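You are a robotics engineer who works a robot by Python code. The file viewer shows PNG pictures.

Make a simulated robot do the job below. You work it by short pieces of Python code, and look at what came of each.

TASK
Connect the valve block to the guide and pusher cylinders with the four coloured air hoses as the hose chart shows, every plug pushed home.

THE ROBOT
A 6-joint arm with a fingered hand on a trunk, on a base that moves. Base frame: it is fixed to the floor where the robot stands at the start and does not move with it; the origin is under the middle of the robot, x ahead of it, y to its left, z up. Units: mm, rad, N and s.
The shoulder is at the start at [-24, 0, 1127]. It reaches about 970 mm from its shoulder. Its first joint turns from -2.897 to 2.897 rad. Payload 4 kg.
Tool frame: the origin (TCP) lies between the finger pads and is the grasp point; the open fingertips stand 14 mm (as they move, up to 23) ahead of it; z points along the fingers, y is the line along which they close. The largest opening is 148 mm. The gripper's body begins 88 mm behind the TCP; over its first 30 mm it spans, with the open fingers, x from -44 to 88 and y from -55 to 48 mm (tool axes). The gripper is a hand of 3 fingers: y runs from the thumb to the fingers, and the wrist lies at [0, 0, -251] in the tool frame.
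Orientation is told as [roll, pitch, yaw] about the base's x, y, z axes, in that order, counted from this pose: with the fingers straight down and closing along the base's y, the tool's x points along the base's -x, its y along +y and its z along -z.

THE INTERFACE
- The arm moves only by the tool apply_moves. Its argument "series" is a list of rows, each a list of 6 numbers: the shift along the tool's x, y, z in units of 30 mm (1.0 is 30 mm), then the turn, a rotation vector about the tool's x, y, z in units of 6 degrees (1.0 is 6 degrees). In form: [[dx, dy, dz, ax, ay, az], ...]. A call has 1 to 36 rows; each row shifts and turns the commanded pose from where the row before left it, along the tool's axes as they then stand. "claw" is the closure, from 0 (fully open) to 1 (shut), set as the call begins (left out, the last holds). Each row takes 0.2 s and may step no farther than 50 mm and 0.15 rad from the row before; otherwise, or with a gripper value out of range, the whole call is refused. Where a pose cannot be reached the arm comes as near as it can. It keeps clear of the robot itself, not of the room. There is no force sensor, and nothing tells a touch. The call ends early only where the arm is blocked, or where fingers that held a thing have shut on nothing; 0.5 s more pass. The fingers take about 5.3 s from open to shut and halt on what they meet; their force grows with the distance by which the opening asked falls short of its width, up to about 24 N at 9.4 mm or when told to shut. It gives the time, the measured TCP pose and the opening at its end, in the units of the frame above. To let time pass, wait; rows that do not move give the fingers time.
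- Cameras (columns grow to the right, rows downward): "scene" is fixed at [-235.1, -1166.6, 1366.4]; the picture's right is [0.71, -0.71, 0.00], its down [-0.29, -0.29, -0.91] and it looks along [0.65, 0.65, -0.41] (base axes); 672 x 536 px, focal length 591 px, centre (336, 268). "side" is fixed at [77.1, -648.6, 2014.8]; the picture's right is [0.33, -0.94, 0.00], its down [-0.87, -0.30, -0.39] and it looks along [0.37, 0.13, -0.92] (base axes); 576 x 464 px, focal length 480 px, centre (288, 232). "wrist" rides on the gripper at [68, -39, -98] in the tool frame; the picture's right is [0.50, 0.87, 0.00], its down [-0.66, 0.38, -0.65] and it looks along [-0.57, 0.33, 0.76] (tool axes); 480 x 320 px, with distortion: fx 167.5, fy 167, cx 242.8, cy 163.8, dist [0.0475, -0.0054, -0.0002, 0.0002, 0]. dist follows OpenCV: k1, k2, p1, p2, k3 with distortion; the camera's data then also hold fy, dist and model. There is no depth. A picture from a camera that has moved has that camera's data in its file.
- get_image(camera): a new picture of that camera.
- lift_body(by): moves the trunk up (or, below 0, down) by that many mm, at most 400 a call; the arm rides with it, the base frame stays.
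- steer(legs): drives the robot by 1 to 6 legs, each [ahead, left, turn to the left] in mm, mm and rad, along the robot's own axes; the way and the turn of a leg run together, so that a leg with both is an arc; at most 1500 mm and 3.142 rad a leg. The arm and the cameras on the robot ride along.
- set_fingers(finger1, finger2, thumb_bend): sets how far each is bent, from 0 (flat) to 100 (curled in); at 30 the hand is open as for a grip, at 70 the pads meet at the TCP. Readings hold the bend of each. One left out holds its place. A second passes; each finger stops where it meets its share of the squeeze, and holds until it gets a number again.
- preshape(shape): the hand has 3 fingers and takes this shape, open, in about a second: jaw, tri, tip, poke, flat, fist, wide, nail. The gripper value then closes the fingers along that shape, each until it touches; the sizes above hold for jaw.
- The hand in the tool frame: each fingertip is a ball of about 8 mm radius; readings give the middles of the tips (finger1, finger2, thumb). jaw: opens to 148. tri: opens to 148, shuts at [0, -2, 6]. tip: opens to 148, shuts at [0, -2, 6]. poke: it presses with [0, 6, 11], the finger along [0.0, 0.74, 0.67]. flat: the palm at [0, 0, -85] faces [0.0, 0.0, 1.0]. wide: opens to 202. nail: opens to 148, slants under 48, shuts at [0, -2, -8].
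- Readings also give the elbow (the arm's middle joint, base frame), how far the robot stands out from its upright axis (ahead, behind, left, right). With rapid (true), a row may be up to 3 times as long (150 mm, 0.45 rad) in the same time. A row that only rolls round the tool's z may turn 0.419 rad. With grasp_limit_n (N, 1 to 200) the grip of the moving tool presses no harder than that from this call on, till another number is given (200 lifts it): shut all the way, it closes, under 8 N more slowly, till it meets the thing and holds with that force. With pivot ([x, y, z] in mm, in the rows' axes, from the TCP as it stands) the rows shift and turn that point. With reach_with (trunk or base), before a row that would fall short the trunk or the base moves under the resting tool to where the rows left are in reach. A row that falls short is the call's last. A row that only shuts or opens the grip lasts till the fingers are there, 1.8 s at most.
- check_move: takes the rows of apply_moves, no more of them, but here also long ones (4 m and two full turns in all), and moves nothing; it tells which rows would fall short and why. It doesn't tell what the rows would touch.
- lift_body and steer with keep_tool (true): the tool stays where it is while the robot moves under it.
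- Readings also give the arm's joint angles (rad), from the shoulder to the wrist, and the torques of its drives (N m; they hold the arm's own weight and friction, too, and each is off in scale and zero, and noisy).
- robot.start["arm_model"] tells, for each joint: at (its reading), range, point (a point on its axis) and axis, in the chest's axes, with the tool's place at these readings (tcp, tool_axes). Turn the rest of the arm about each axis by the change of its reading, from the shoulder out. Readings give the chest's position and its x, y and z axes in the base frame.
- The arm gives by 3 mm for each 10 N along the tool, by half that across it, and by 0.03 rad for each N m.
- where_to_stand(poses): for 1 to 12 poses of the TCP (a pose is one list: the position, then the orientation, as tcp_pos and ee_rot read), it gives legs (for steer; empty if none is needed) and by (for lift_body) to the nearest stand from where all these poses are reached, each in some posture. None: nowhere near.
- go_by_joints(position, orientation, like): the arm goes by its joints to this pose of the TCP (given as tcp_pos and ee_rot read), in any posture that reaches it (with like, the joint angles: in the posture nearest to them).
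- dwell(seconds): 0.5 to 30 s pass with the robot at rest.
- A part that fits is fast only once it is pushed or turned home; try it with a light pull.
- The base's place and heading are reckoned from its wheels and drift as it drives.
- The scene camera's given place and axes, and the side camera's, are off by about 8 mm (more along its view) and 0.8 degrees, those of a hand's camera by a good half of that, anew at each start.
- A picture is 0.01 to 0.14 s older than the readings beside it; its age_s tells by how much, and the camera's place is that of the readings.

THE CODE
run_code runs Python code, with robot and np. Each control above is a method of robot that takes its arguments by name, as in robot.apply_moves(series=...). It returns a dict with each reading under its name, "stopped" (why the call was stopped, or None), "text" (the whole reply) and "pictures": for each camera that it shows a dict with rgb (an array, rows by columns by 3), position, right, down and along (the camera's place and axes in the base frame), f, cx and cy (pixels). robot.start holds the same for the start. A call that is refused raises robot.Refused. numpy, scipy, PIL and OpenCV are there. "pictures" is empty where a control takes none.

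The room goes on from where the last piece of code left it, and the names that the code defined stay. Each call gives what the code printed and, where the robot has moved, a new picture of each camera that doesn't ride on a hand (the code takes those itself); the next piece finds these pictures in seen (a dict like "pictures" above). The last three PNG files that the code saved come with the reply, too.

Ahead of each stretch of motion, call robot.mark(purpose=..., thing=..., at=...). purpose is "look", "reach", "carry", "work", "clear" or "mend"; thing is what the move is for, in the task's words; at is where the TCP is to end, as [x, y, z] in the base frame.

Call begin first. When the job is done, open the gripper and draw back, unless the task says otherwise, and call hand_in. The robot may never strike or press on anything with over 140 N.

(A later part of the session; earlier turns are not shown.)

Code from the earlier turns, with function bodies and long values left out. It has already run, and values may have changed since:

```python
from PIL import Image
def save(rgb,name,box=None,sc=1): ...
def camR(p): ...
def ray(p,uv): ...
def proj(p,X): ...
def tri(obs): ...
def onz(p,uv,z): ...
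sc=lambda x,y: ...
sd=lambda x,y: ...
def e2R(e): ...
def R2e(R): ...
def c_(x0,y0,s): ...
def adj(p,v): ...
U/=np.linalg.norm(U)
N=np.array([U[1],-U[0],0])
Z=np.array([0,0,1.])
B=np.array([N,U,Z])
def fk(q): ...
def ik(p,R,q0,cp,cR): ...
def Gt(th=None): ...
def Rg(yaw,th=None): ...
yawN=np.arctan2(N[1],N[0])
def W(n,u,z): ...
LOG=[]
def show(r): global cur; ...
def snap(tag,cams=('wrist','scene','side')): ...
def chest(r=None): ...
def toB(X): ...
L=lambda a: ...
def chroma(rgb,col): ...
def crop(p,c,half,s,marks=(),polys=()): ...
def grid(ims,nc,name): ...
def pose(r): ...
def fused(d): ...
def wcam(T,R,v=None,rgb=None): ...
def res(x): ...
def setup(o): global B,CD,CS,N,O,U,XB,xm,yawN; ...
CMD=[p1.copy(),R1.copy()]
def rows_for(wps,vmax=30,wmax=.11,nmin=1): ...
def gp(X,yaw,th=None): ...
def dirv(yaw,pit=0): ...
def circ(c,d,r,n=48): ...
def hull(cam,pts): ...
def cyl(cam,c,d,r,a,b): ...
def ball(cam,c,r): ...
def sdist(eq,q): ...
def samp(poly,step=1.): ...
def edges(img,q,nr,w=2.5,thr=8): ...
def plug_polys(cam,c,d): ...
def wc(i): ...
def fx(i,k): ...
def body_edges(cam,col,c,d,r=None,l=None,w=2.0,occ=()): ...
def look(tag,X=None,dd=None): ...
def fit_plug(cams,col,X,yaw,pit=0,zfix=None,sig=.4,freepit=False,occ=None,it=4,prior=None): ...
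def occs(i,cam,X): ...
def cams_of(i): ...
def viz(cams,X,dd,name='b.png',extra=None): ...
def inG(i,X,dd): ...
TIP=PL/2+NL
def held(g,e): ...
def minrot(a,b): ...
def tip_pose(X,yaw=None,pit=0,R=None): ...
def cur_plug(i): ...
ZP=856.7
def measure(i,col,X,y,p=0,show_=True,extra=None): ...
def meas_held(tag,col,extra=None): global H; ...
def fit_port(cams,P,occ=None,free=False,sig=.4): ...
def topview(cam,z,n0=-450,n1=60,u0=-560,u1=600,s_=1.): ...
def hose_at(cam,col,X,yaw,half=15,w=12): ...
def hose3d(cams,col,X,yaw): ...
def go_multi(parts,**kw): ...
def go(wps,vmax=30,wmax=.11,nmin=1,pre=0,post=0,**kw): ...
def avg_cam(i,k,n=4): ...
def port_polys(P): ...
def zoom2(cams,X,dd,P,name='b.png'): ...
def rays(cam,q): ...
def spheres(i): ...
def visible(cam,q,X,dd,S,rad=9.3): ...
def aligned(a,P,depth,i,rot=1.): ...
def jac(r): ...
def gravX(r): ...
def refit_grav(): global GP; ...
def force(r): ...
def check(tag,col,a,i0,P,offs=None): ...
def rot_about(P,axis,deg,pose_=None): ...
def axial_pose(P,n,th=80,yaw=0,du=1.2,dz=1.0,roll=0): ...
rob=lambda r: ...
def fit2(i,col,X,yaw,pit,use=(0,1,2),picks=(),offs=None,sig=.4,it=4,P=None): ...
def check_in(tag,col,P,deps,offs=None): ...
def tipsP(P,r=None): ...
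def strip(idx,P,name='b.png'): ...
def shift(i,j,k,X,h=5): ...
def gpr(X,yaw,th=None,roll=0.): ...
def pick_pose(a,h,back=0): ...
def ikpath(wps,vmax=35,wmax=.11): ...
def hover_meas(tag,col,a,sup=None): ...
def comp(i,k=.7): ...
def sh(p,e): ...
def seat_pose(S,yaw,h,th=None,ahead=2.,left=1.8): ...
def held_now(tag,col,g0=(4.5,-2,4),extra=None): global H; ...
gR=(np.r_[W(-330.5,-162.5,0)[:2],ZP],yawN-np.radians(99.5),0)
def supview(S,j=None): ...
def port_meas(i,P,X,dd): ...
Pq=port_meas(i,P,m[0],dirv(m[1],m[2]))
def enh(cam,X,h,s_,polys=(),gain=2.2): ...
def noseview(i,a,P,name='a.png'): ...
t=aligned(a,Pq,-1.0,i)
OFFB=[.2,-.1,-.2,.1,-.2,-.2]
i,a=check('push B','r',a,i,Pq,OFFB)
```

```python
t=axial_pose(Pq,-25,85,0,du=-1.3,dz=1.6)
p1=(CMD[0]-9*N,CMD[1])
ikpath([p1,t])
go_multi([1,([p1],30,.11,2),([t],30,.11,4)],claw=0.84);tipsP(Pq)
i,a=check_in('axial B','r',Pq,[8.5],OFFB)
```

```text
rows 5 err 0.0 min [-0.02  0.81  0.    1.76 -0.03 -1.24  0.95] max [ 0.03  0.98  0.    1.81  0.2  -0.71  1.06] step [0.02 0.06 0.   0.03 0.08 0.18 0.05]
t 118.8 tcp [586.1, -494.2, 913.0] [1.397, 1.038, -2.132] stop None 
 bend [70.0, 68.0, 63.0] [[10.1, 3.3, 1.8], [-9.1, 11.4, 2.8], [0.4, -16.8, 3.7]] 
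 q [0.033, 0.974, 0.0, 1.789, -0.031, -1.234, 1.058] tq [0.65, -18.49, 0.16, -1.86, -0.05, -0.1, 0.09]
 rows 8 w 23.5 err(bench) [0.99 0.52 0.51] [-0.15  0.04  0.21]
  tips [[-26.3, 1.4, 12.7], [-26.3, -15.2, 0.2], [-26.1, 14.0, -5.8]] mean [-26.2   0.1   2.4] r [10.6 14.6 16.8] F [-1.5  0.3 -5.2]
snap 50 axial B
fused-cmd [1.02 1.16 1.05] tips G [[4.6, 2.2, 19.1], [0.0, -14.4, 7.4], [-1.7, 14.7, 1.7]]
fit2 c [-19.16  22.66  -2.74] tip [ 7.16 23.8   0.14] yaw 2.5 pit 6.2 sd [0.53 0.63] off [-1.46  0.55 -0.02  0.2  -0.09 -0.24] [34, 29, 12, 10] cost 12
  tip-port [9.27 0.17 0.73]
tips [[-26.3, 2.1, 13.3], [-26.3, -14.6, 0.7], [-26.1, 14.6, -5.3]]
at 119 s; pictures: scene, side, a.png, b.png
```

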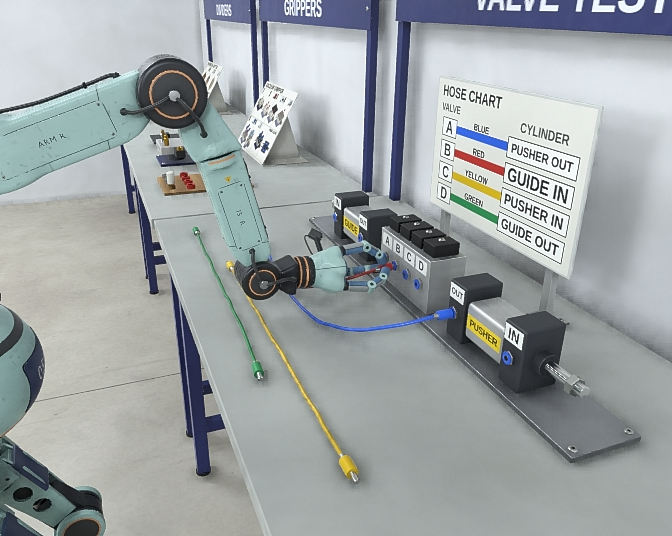

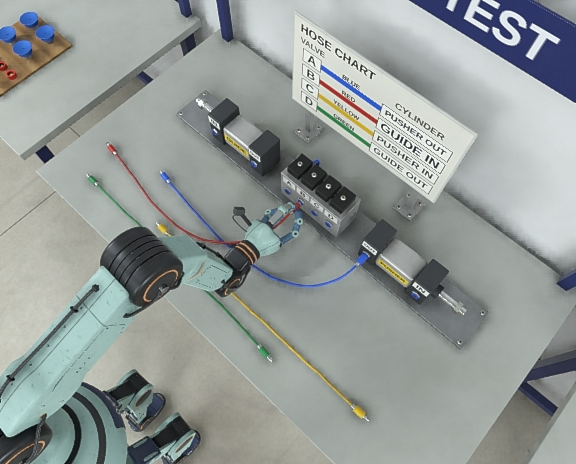

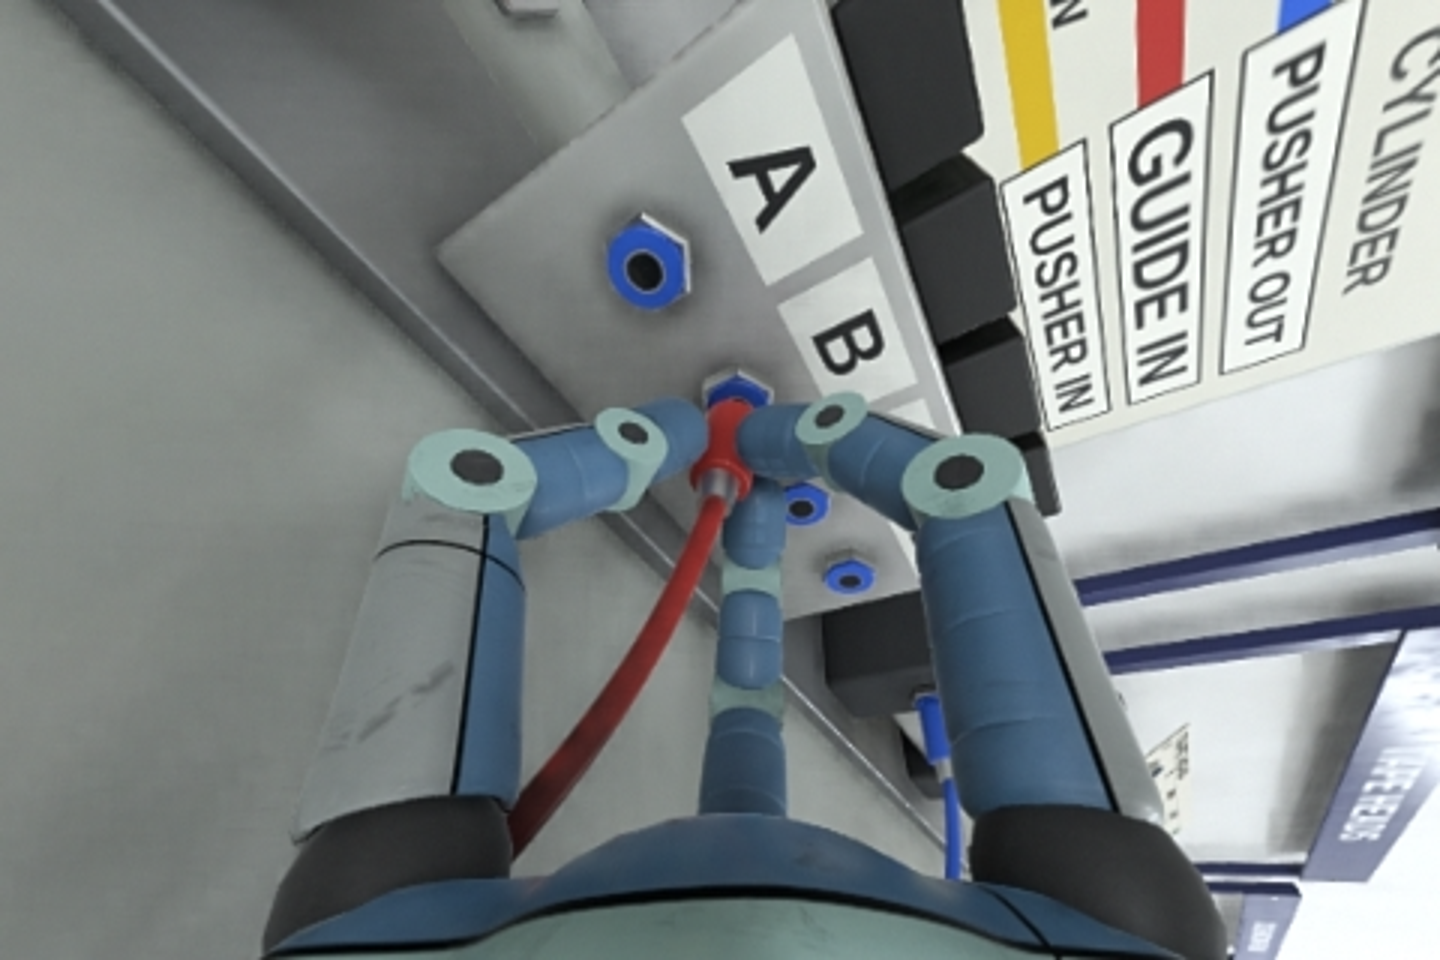

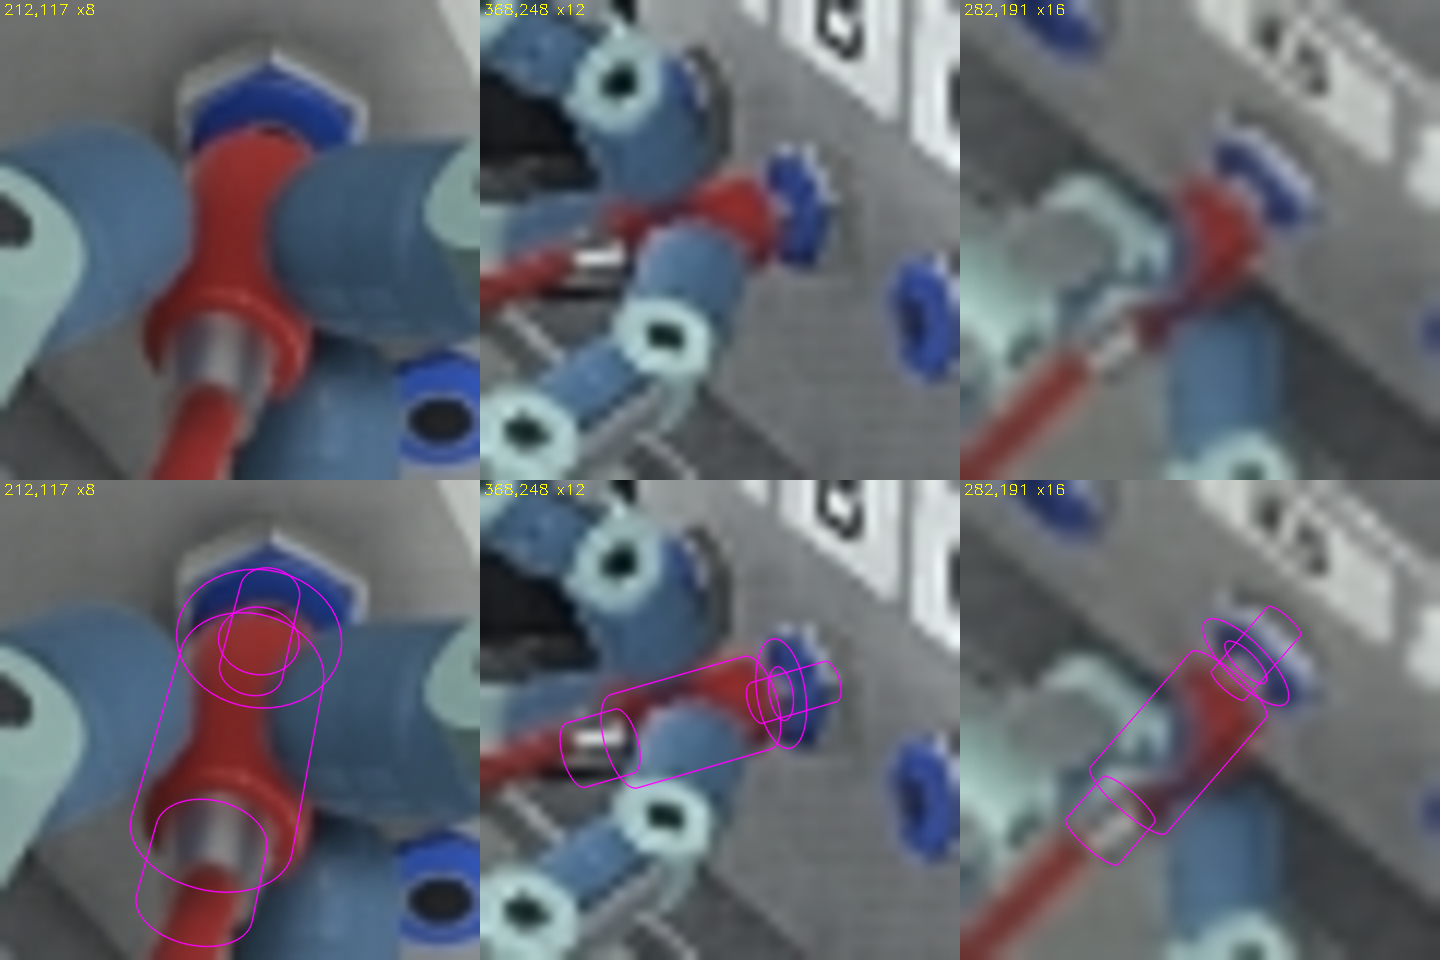

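```python
t=axial_pose(Pq,-24,85,0,du=-1.6,dz=0.3)
go([t],nmin=2,claw=0.79);tipsP(Pq)
go_multi([3],claw=1,grasp_limit_n=14);tipsP(Pq)
i,a=check_in('chuck B','r',Pq,[8.5],OFFB)
```

```text
t 119.8 tcp [587.3, -494.5, 910.4] [1.391, 1.038, -2.135] stop None 
 bend [62.0, 62.0, 61.0] [[20.4, 11.6, 6.0], [-20.0, 11.6, 5.8], [0.2, -24.4, 5.7]] 
 q [0.037, 0.981, 0.0, 1.782, -0.035, -1.234, 1.059] tq [0.4, -22.66, 0.18, -4.38, 0.07, -1.3, 0.05]
 rows 2 w 31.4 err(bench) [ 1.21  1.03 -0.79] [-0.12  0.21  0.34]
  tips [[-19.7, -0.3, 22.8], [-22.9, -20.6, -12.0], [-23.3, 20.7, -12.6]] mean [-22.   -0.1  -0.6] r [23.5 23.1 24.4] F [ 0.9 -0.1 -0.6]
t 121.6 tcp [587.2, -495.6, 910.4] [1.394, 1.038, -2.133] stop None 
 bend [67.0, 68.0, 66.0] [[12.2, 7.2, 6.4], [-10.1, 5.9, 6.2], [0.7, -13.6, 6.2]] 
 q [0.037, 0.981, 0.0, 1.78, -0.035, -1.232, 1.059] tq [0.67, -21.63, 0.37, -3.54, 0.19, -1.05, 0.05]
 rows 3 w 11.4 err(bench) [ 1.56 -0.02 -0.79] [-0.13  0.13  0.3 ]
  tips [[-19.8, -1.7, 13.5], [-21.7, -11.8, -6.4], [-21.9, 10.5, -6.8]] mean [-21.1  -1.    0.1] r [14.2 11.7 13.6] F [-0.6 -0.6 -1.4]
snap 51 chuck B
fused-cmd [ 1.33  0.39 -0.68] tips G [[10.4, -0.1, 20.5], [1.5, -10.2, 2.6], [1.3, 12.1, 2.3]]
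fit2 c [-18.83  22.53  -1.89] tip [ 7.59 23.8  -0.18] yaw 2.8 pit 3.7 sd [0.51 0.55] off [-0.64  0.24  0.32  0.23 -0.44 -0.19] [38, 32, 8, 7] cost 14
  tip-port [9.69 0.18 0.41]
tips [[-20.0, -1.3, 13.6], [-21.9, -11.4, -6.3], [-22.1, 10.9, -6.7]]
at 122 s; pictures: scene, side, a.png, b.png
```

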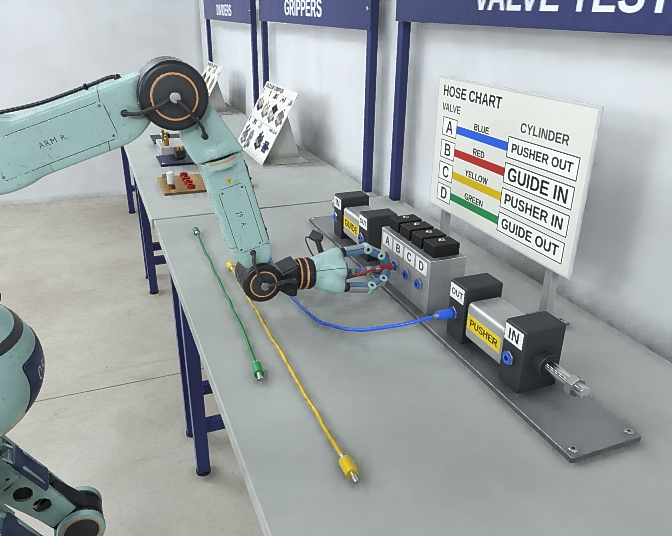

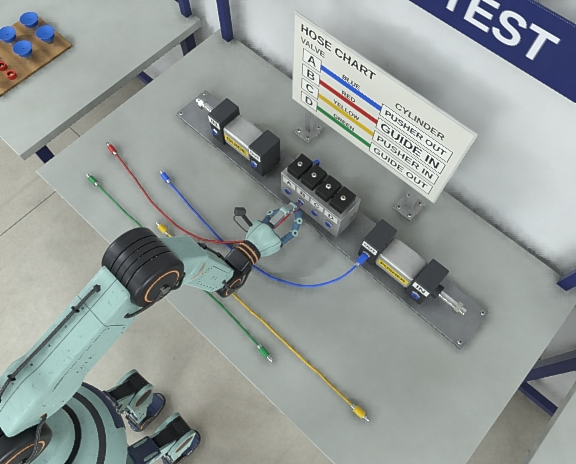

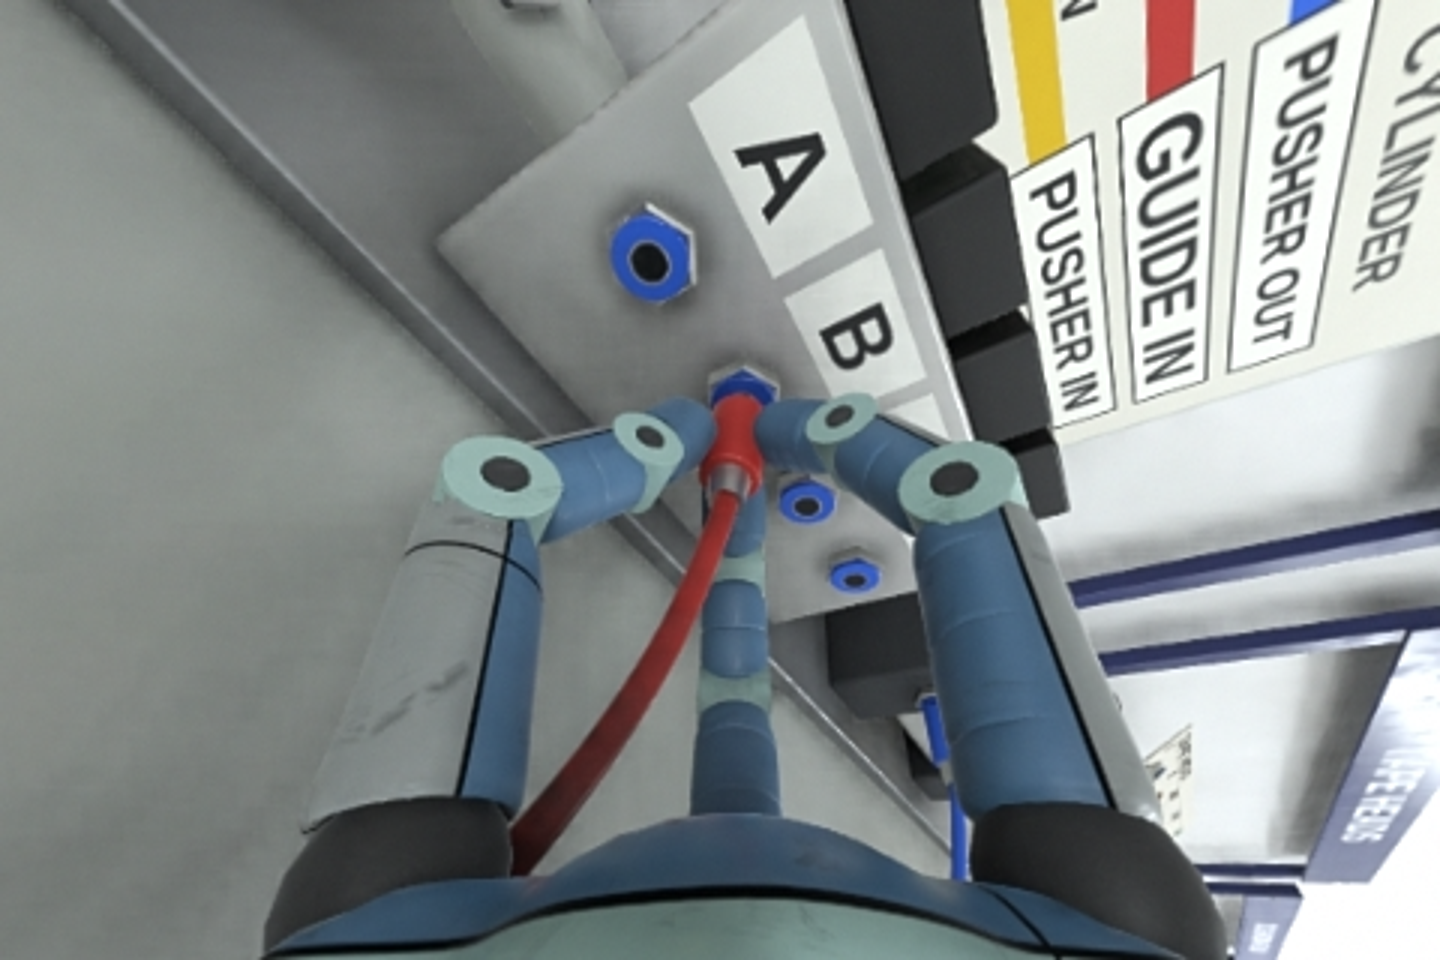

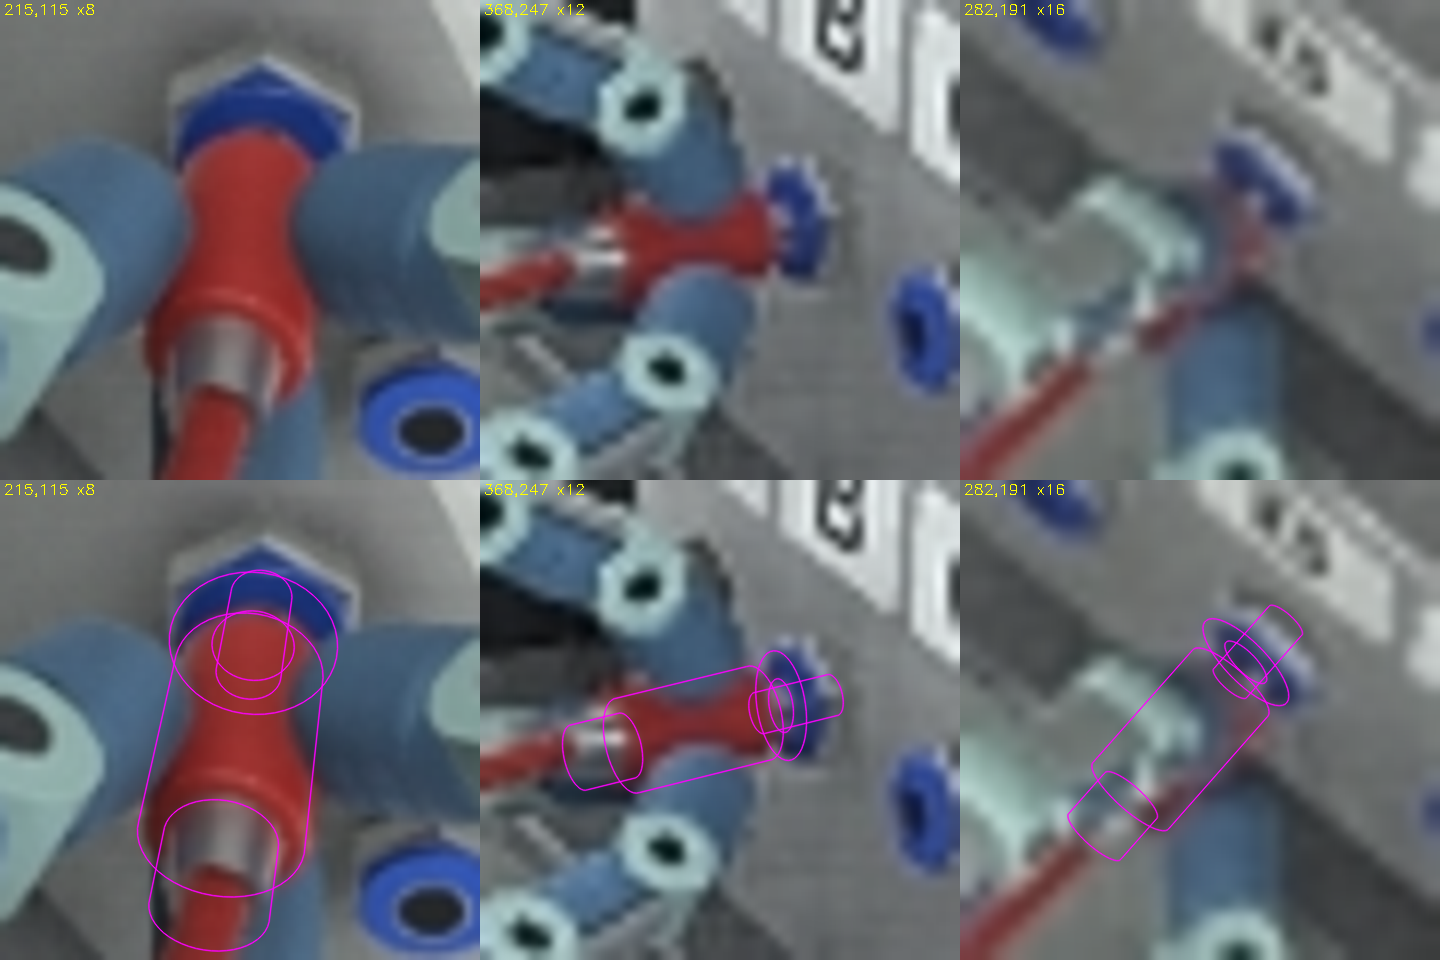

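```python
def press_pull(tag,col,P,offs,push,du=1.2,dz=1.2):
    i0=len(LOG)-1
    go([(CMD[0]+push*N+du*U+dz*Z,CMD[1])],nmin=4);x=tipsP(P)
    i1,a1=check_in('press '+tag,col,P,[14],offs);dep=(a1[0]+TIP*dirv(a1[1],a1[2])-P)@N
    if dep<12.8: print('NOT HOME');strip([i0,i1],P,'c.png');return
    lag=(CMD[0]-fused(LOG[i1])[0])@N
    go([(CMD[0]-(lag+7)*N,CMD[1])],nmin=3);tipsP(P)
    i2,a2=check_in('pull '+tag,col,P,[14],offs);strip([i0,i1,i2],P,'c.png');shift(i1,i2,1,P-29*N,3)
press_pull('B','r',Pq,OFFB,14.)
```

```text
t 122.7 tcp [594.1, -497.8, 912.9] [1.388, 1.04, -2.138] stop None 
 bend [67.0, 69.0, 66.0] [[11.4, 6.8, 5.7], [-9.8, 4.4, 5.2], [0.0, -13.9, 4.9]] 
 q [0.033, 0.988, 0.0, 1.751, -0.031, -1.204, 1.059] tq [-0.99, -24.84, 0.26, -8.78, -0.32, -1.41, 0.04]
 rows 4 w 12.3 err(bench) [-5.24 -0.45  0.51] [0.01 0.28 0.31]
  tips [[-13.3, -1.0, 15.1], [-15.6, -9.5, -4.3], [-16.0, 11.2, -4.9]] mean [-15.    0.2   2. ] r [13.3 10.7 13.9] F [14.   1.6 -1.4]
snap 52 press B
fused-cmd [-5.05 -0.35 -0.58] tips G [[9.4, -0.2, 20.0], [0.4, -8.7, 2.6], [-0.2, 12.0, 2.1]]
fit2 c [-13.12  23.17  -0.91] tip [13.37 23.64 -0.27] yaw 1.0 pit 1.4 sd [0.51 0.57] off [-1.2   0.18  0.57  0.44 -0.27 -0.27] [37, 34, 9, 3] cost 20
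  tip-port [15.48  0.01  0.32]
tips [[-13.1, -0.9, 14.1], [-15.4, -9.4, -5.4], [-15.8, 11.3, -6.0]]
t 123.8 tcp [592.3, -498.3, 912.3] [1.394, 1.041, -2.133] stop None 
 bend [67.0, 68.0, 67.0] [[12.1, 7.2, 7.0], [-9.2, 5.9, 5.1], [0.5, -14.3, 6.2]] 
 q [0.033, 0.983, 0.0, 1.766, -0.031, -1.22, 1.058] tq [-0.47, -21.1, 0.2, -1.18, -0.36, -0.92, 0.06]
 rows 3 w 10.8 err(bench) [ 5.36 -1.64 -0.09] [0.04 0.1  0.3 ]
  tips [[-13.4, -2.2, 15.2], [-17.0, -11.7, -3.6], [-16.2, 10.6, -5.4]] mean [-15.5  -1.1   2.1] r [14.1 10.9 14.3] F [-7.5  1.6 -1.2]
snap 53 pull B
fused-cmd [ 5.09 -0.73 -0.38] tips G [[10.9, -0.2, 20.1], [0.8, -9.7, 3.8], [1.1, 12.6, 1.8]]
fit2 c [-13.36  23.19  -0.68] tip [13.14 23.64 -0.32] yaw 1.0 pit 0.8 sd [0.51 0.53] off [-1.26  0.15  0.5   0.35 -0.2  -0.2 ] [38, 33, 9, 0] cost 16
  tip-port [15.24  0.01  0.26]
tips [[-13.7, -1.3, 15.0], [-17.3, -10.8, -3.9], [-16.4, 11.5, -5.7]]
shift px [-0.15 -0.04] along N mm -0.31762231116442263
at 124 s; pictures: scene, side, a.png, b.png, c.png
```

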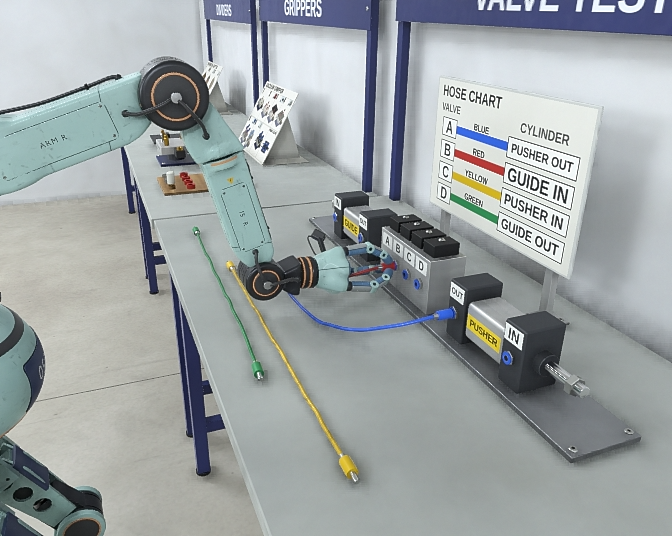

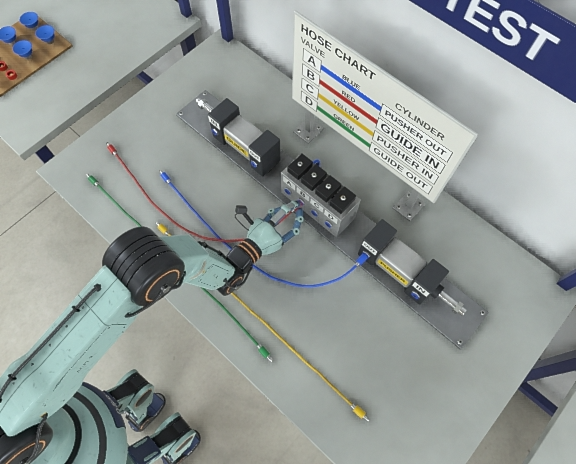

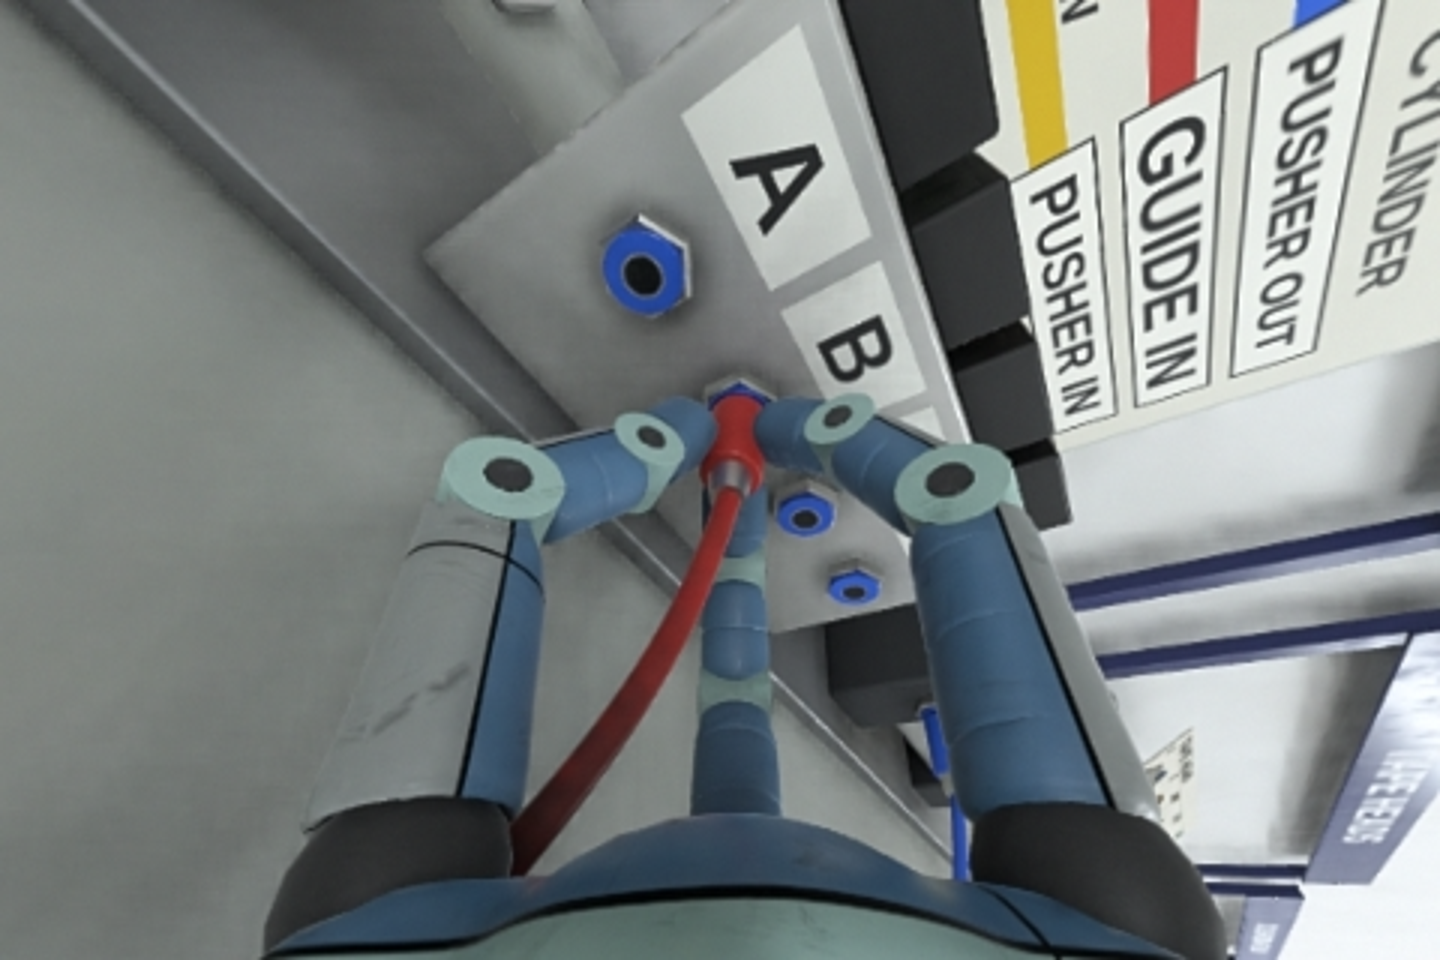

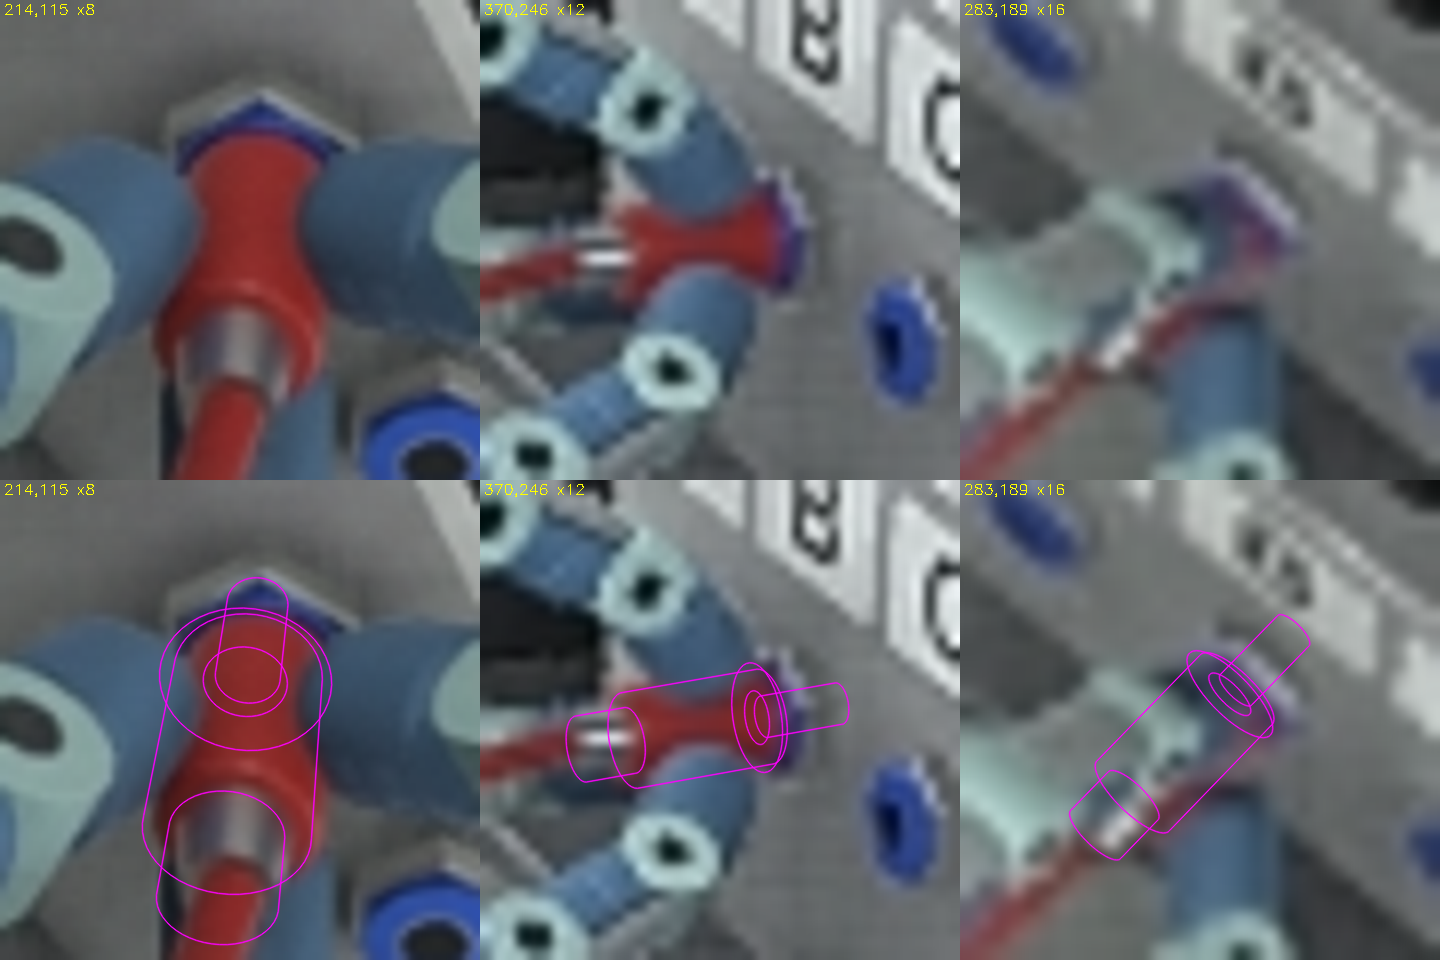

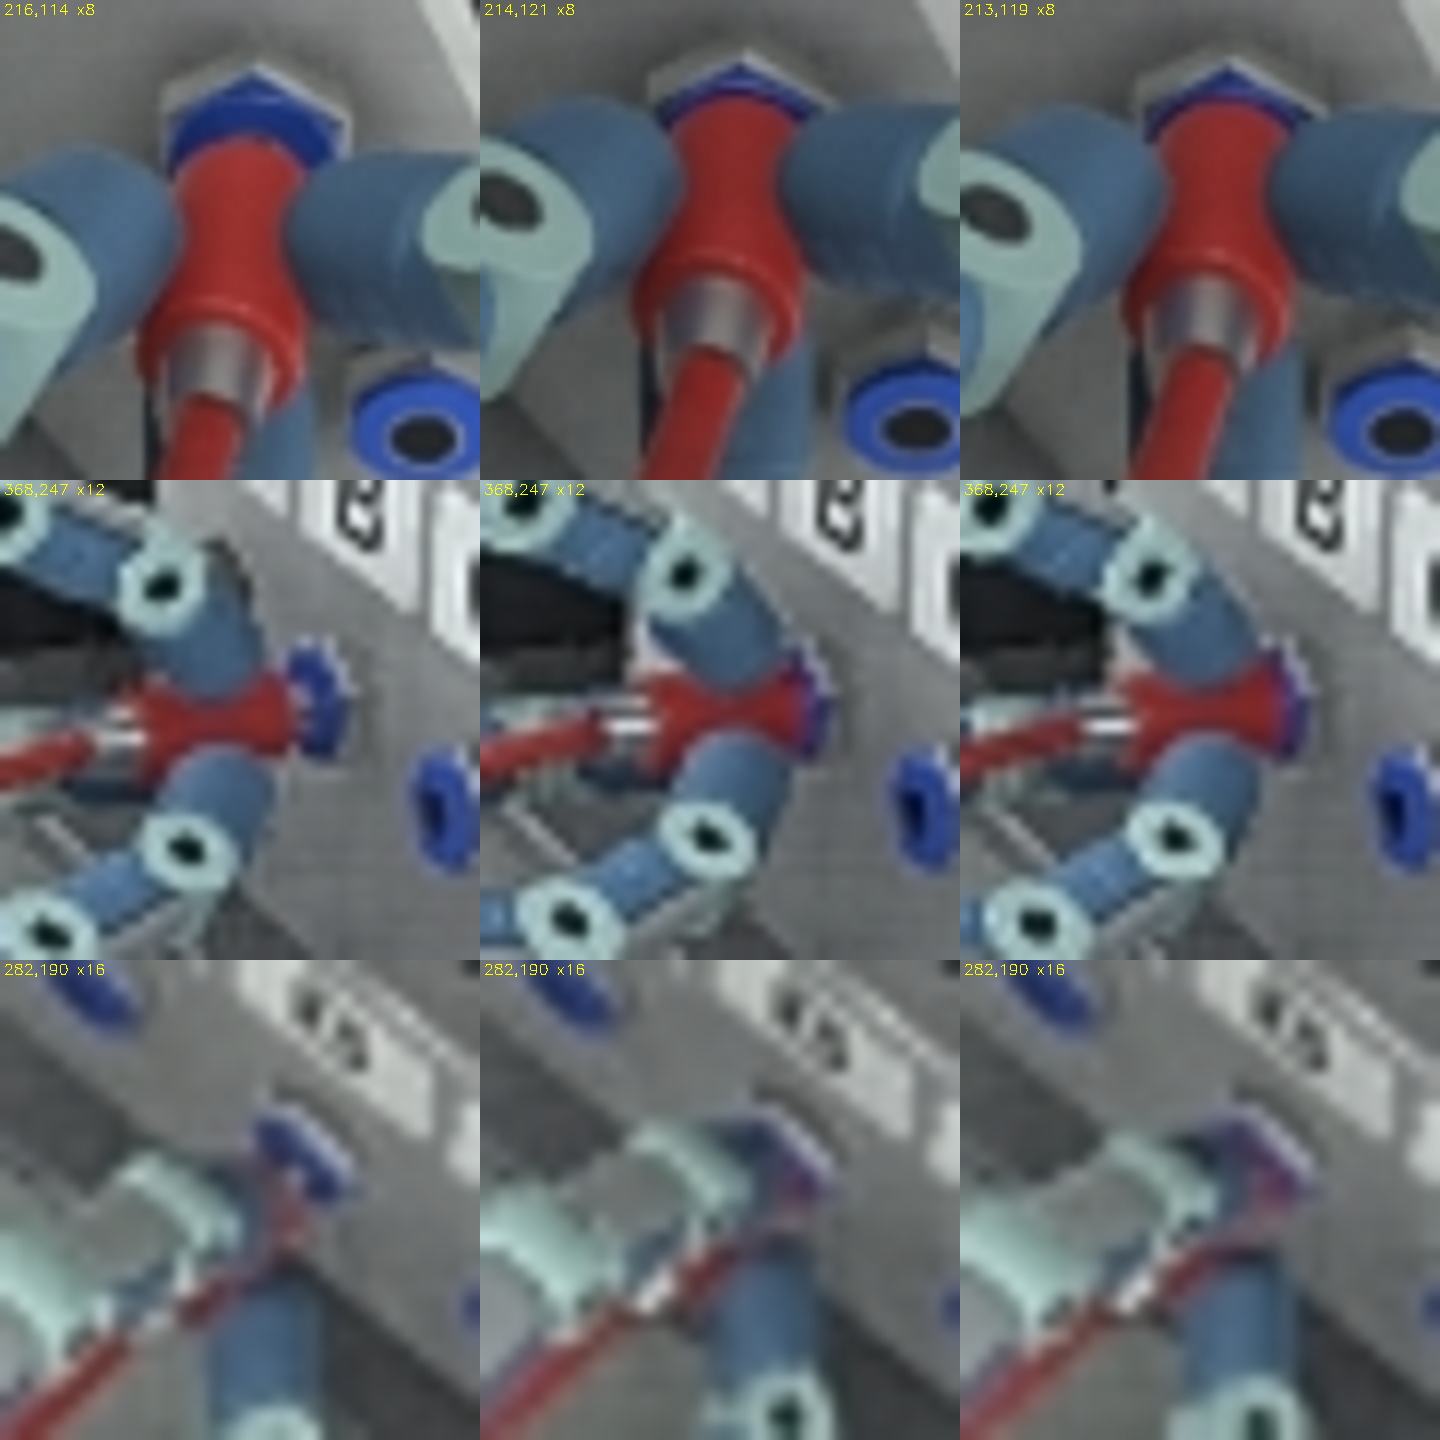

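```python
i=len(LOG)-1
def onT(n,u): return np.r_[W(n,u,0)[:2],ZP]
yR=fit_plug(cams_of(i)[1:],'y',onT(-282,-411),yawN-np.radians(90),zfix=ZP)
gR=fit_plug(cams_of(i)[1:],'g',gR[0],gR[1],zfix=ZP)
PORTQ={'PO':None,'B':Pq.copy()}
def release(thing,P,claw=0.77):
    w1=gpr(P-32*N+42*Z,yawN,76)
    robot.mark(purpose='clear',thing=thing,at=L(w1[0]))
    go([(CMD[0]+4*N,CMD[1])],nmin=2,post=1,claw=claw,grasp_limit_n=200);tipsP(P);return w1
w1=release('red hose plug in valve B',Pq)
w2=gpr(W(-160,-220,50),yawN-np.radians(50),66);w3=pick_pose(yR,28,6)
ikpath([w1,w2,w3])
robot.mark(purpose='reach',thing='yellow hose plug',at=L(pick_pose(yR,0.5)[0]))
go([w1,w2,w3],vmax=36,wmax=.11)
i,yR=hover_meas('over yR','y',yR)
Image.fromarray(topview(fx(i,'side'),ZP,s_=1.25)).save('c.png')
```

```text
plug [ 182.11 -788.82  856.7 ] [-282.2  -409.55  -54.34] yaw -89.42197574209675 pit 0.00018408014553799283 off [-0.09  0.01  0.13 -0.17] [37, 23]
plug [ 237.12 -540.98  856.7 ] [-331.67 -160.54  -54.34] yaw -93.89204222028617 pit 5.38626135991844e-05 off [-0.09  0.    0.12 -0.12] [21, 17]
t 124.9 tcp [593.7, -495.3, 910.9] [1.392, 1.04, -2.134] stop None 
 bend [60.0, 61.0, 61.0] [[22.0, 12.7, 6.1], [-21.5, 13.7, 6.3], [-1.0, -25.7, 5.9]] 
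 q [0.031, 0.983, 0.0, 1.763, -0.031, -1.215, 1.058] tq [0.4, -22.98, 0.27, -4.24, 0.07, -1.22, 0.07]
 rows 3 w 34.6 err(bench) [ 1.44  1.67 -1.49] [-0.01  0.17  0.34]
  tips [[-13.2, 1.3, 25.2], [-16.2, -21.3, -11.8], [-17.1, 23.1, -13.8]] mean [-15.5   1.   -0.1] r [25.4 25.5 25.7] F [ 0.6 -0.1 -0.8]
rows 21 err 0.0 min [-0.01  0.62  0.    1.73 -0.03 -1.15  0.63] max [ 0.42  0.92  0.    2.02  1.39 -0.85  1.06] step [0.05 0.07 0.   0.04 0.12 0.09 0.06]
t 129.4 tcp [187.0, -778.4, 895.8] [0.759, 0.919, 2.061] stop None 
 bend [61.0, 61.0, 61.0] [[20.9, 13.4, 6.4], [-21.5, 13.7, 6.3], [-1.0, -25.7, 5.9]] 
 q [0.417, 0.859, 0.0, 1.738, 1.386, -0.932, 0.63] tq [1.59, -22.39, 0.3, -4.72, -0.4, -0.91, 0.01]
 rows 20 w 34.4 err(bench) [ 0.77 -0.52  0.57] [ 0.13 -0.06  0.22]
snap 54 over yR
fused-cmd [ 0.85  0.41 -0.06]
plug [ 181.71 -789.69  856.72] [-282.21 -410.5   -54.32] yaw -90.15706909211836 pit 0.001420477188431696 off [-0.12  0.28  0.07  0.35  0.29 -0.25] [35, 37, 9]
at 129 s; pictures: scene, side, b.png, a.png, c.png
```

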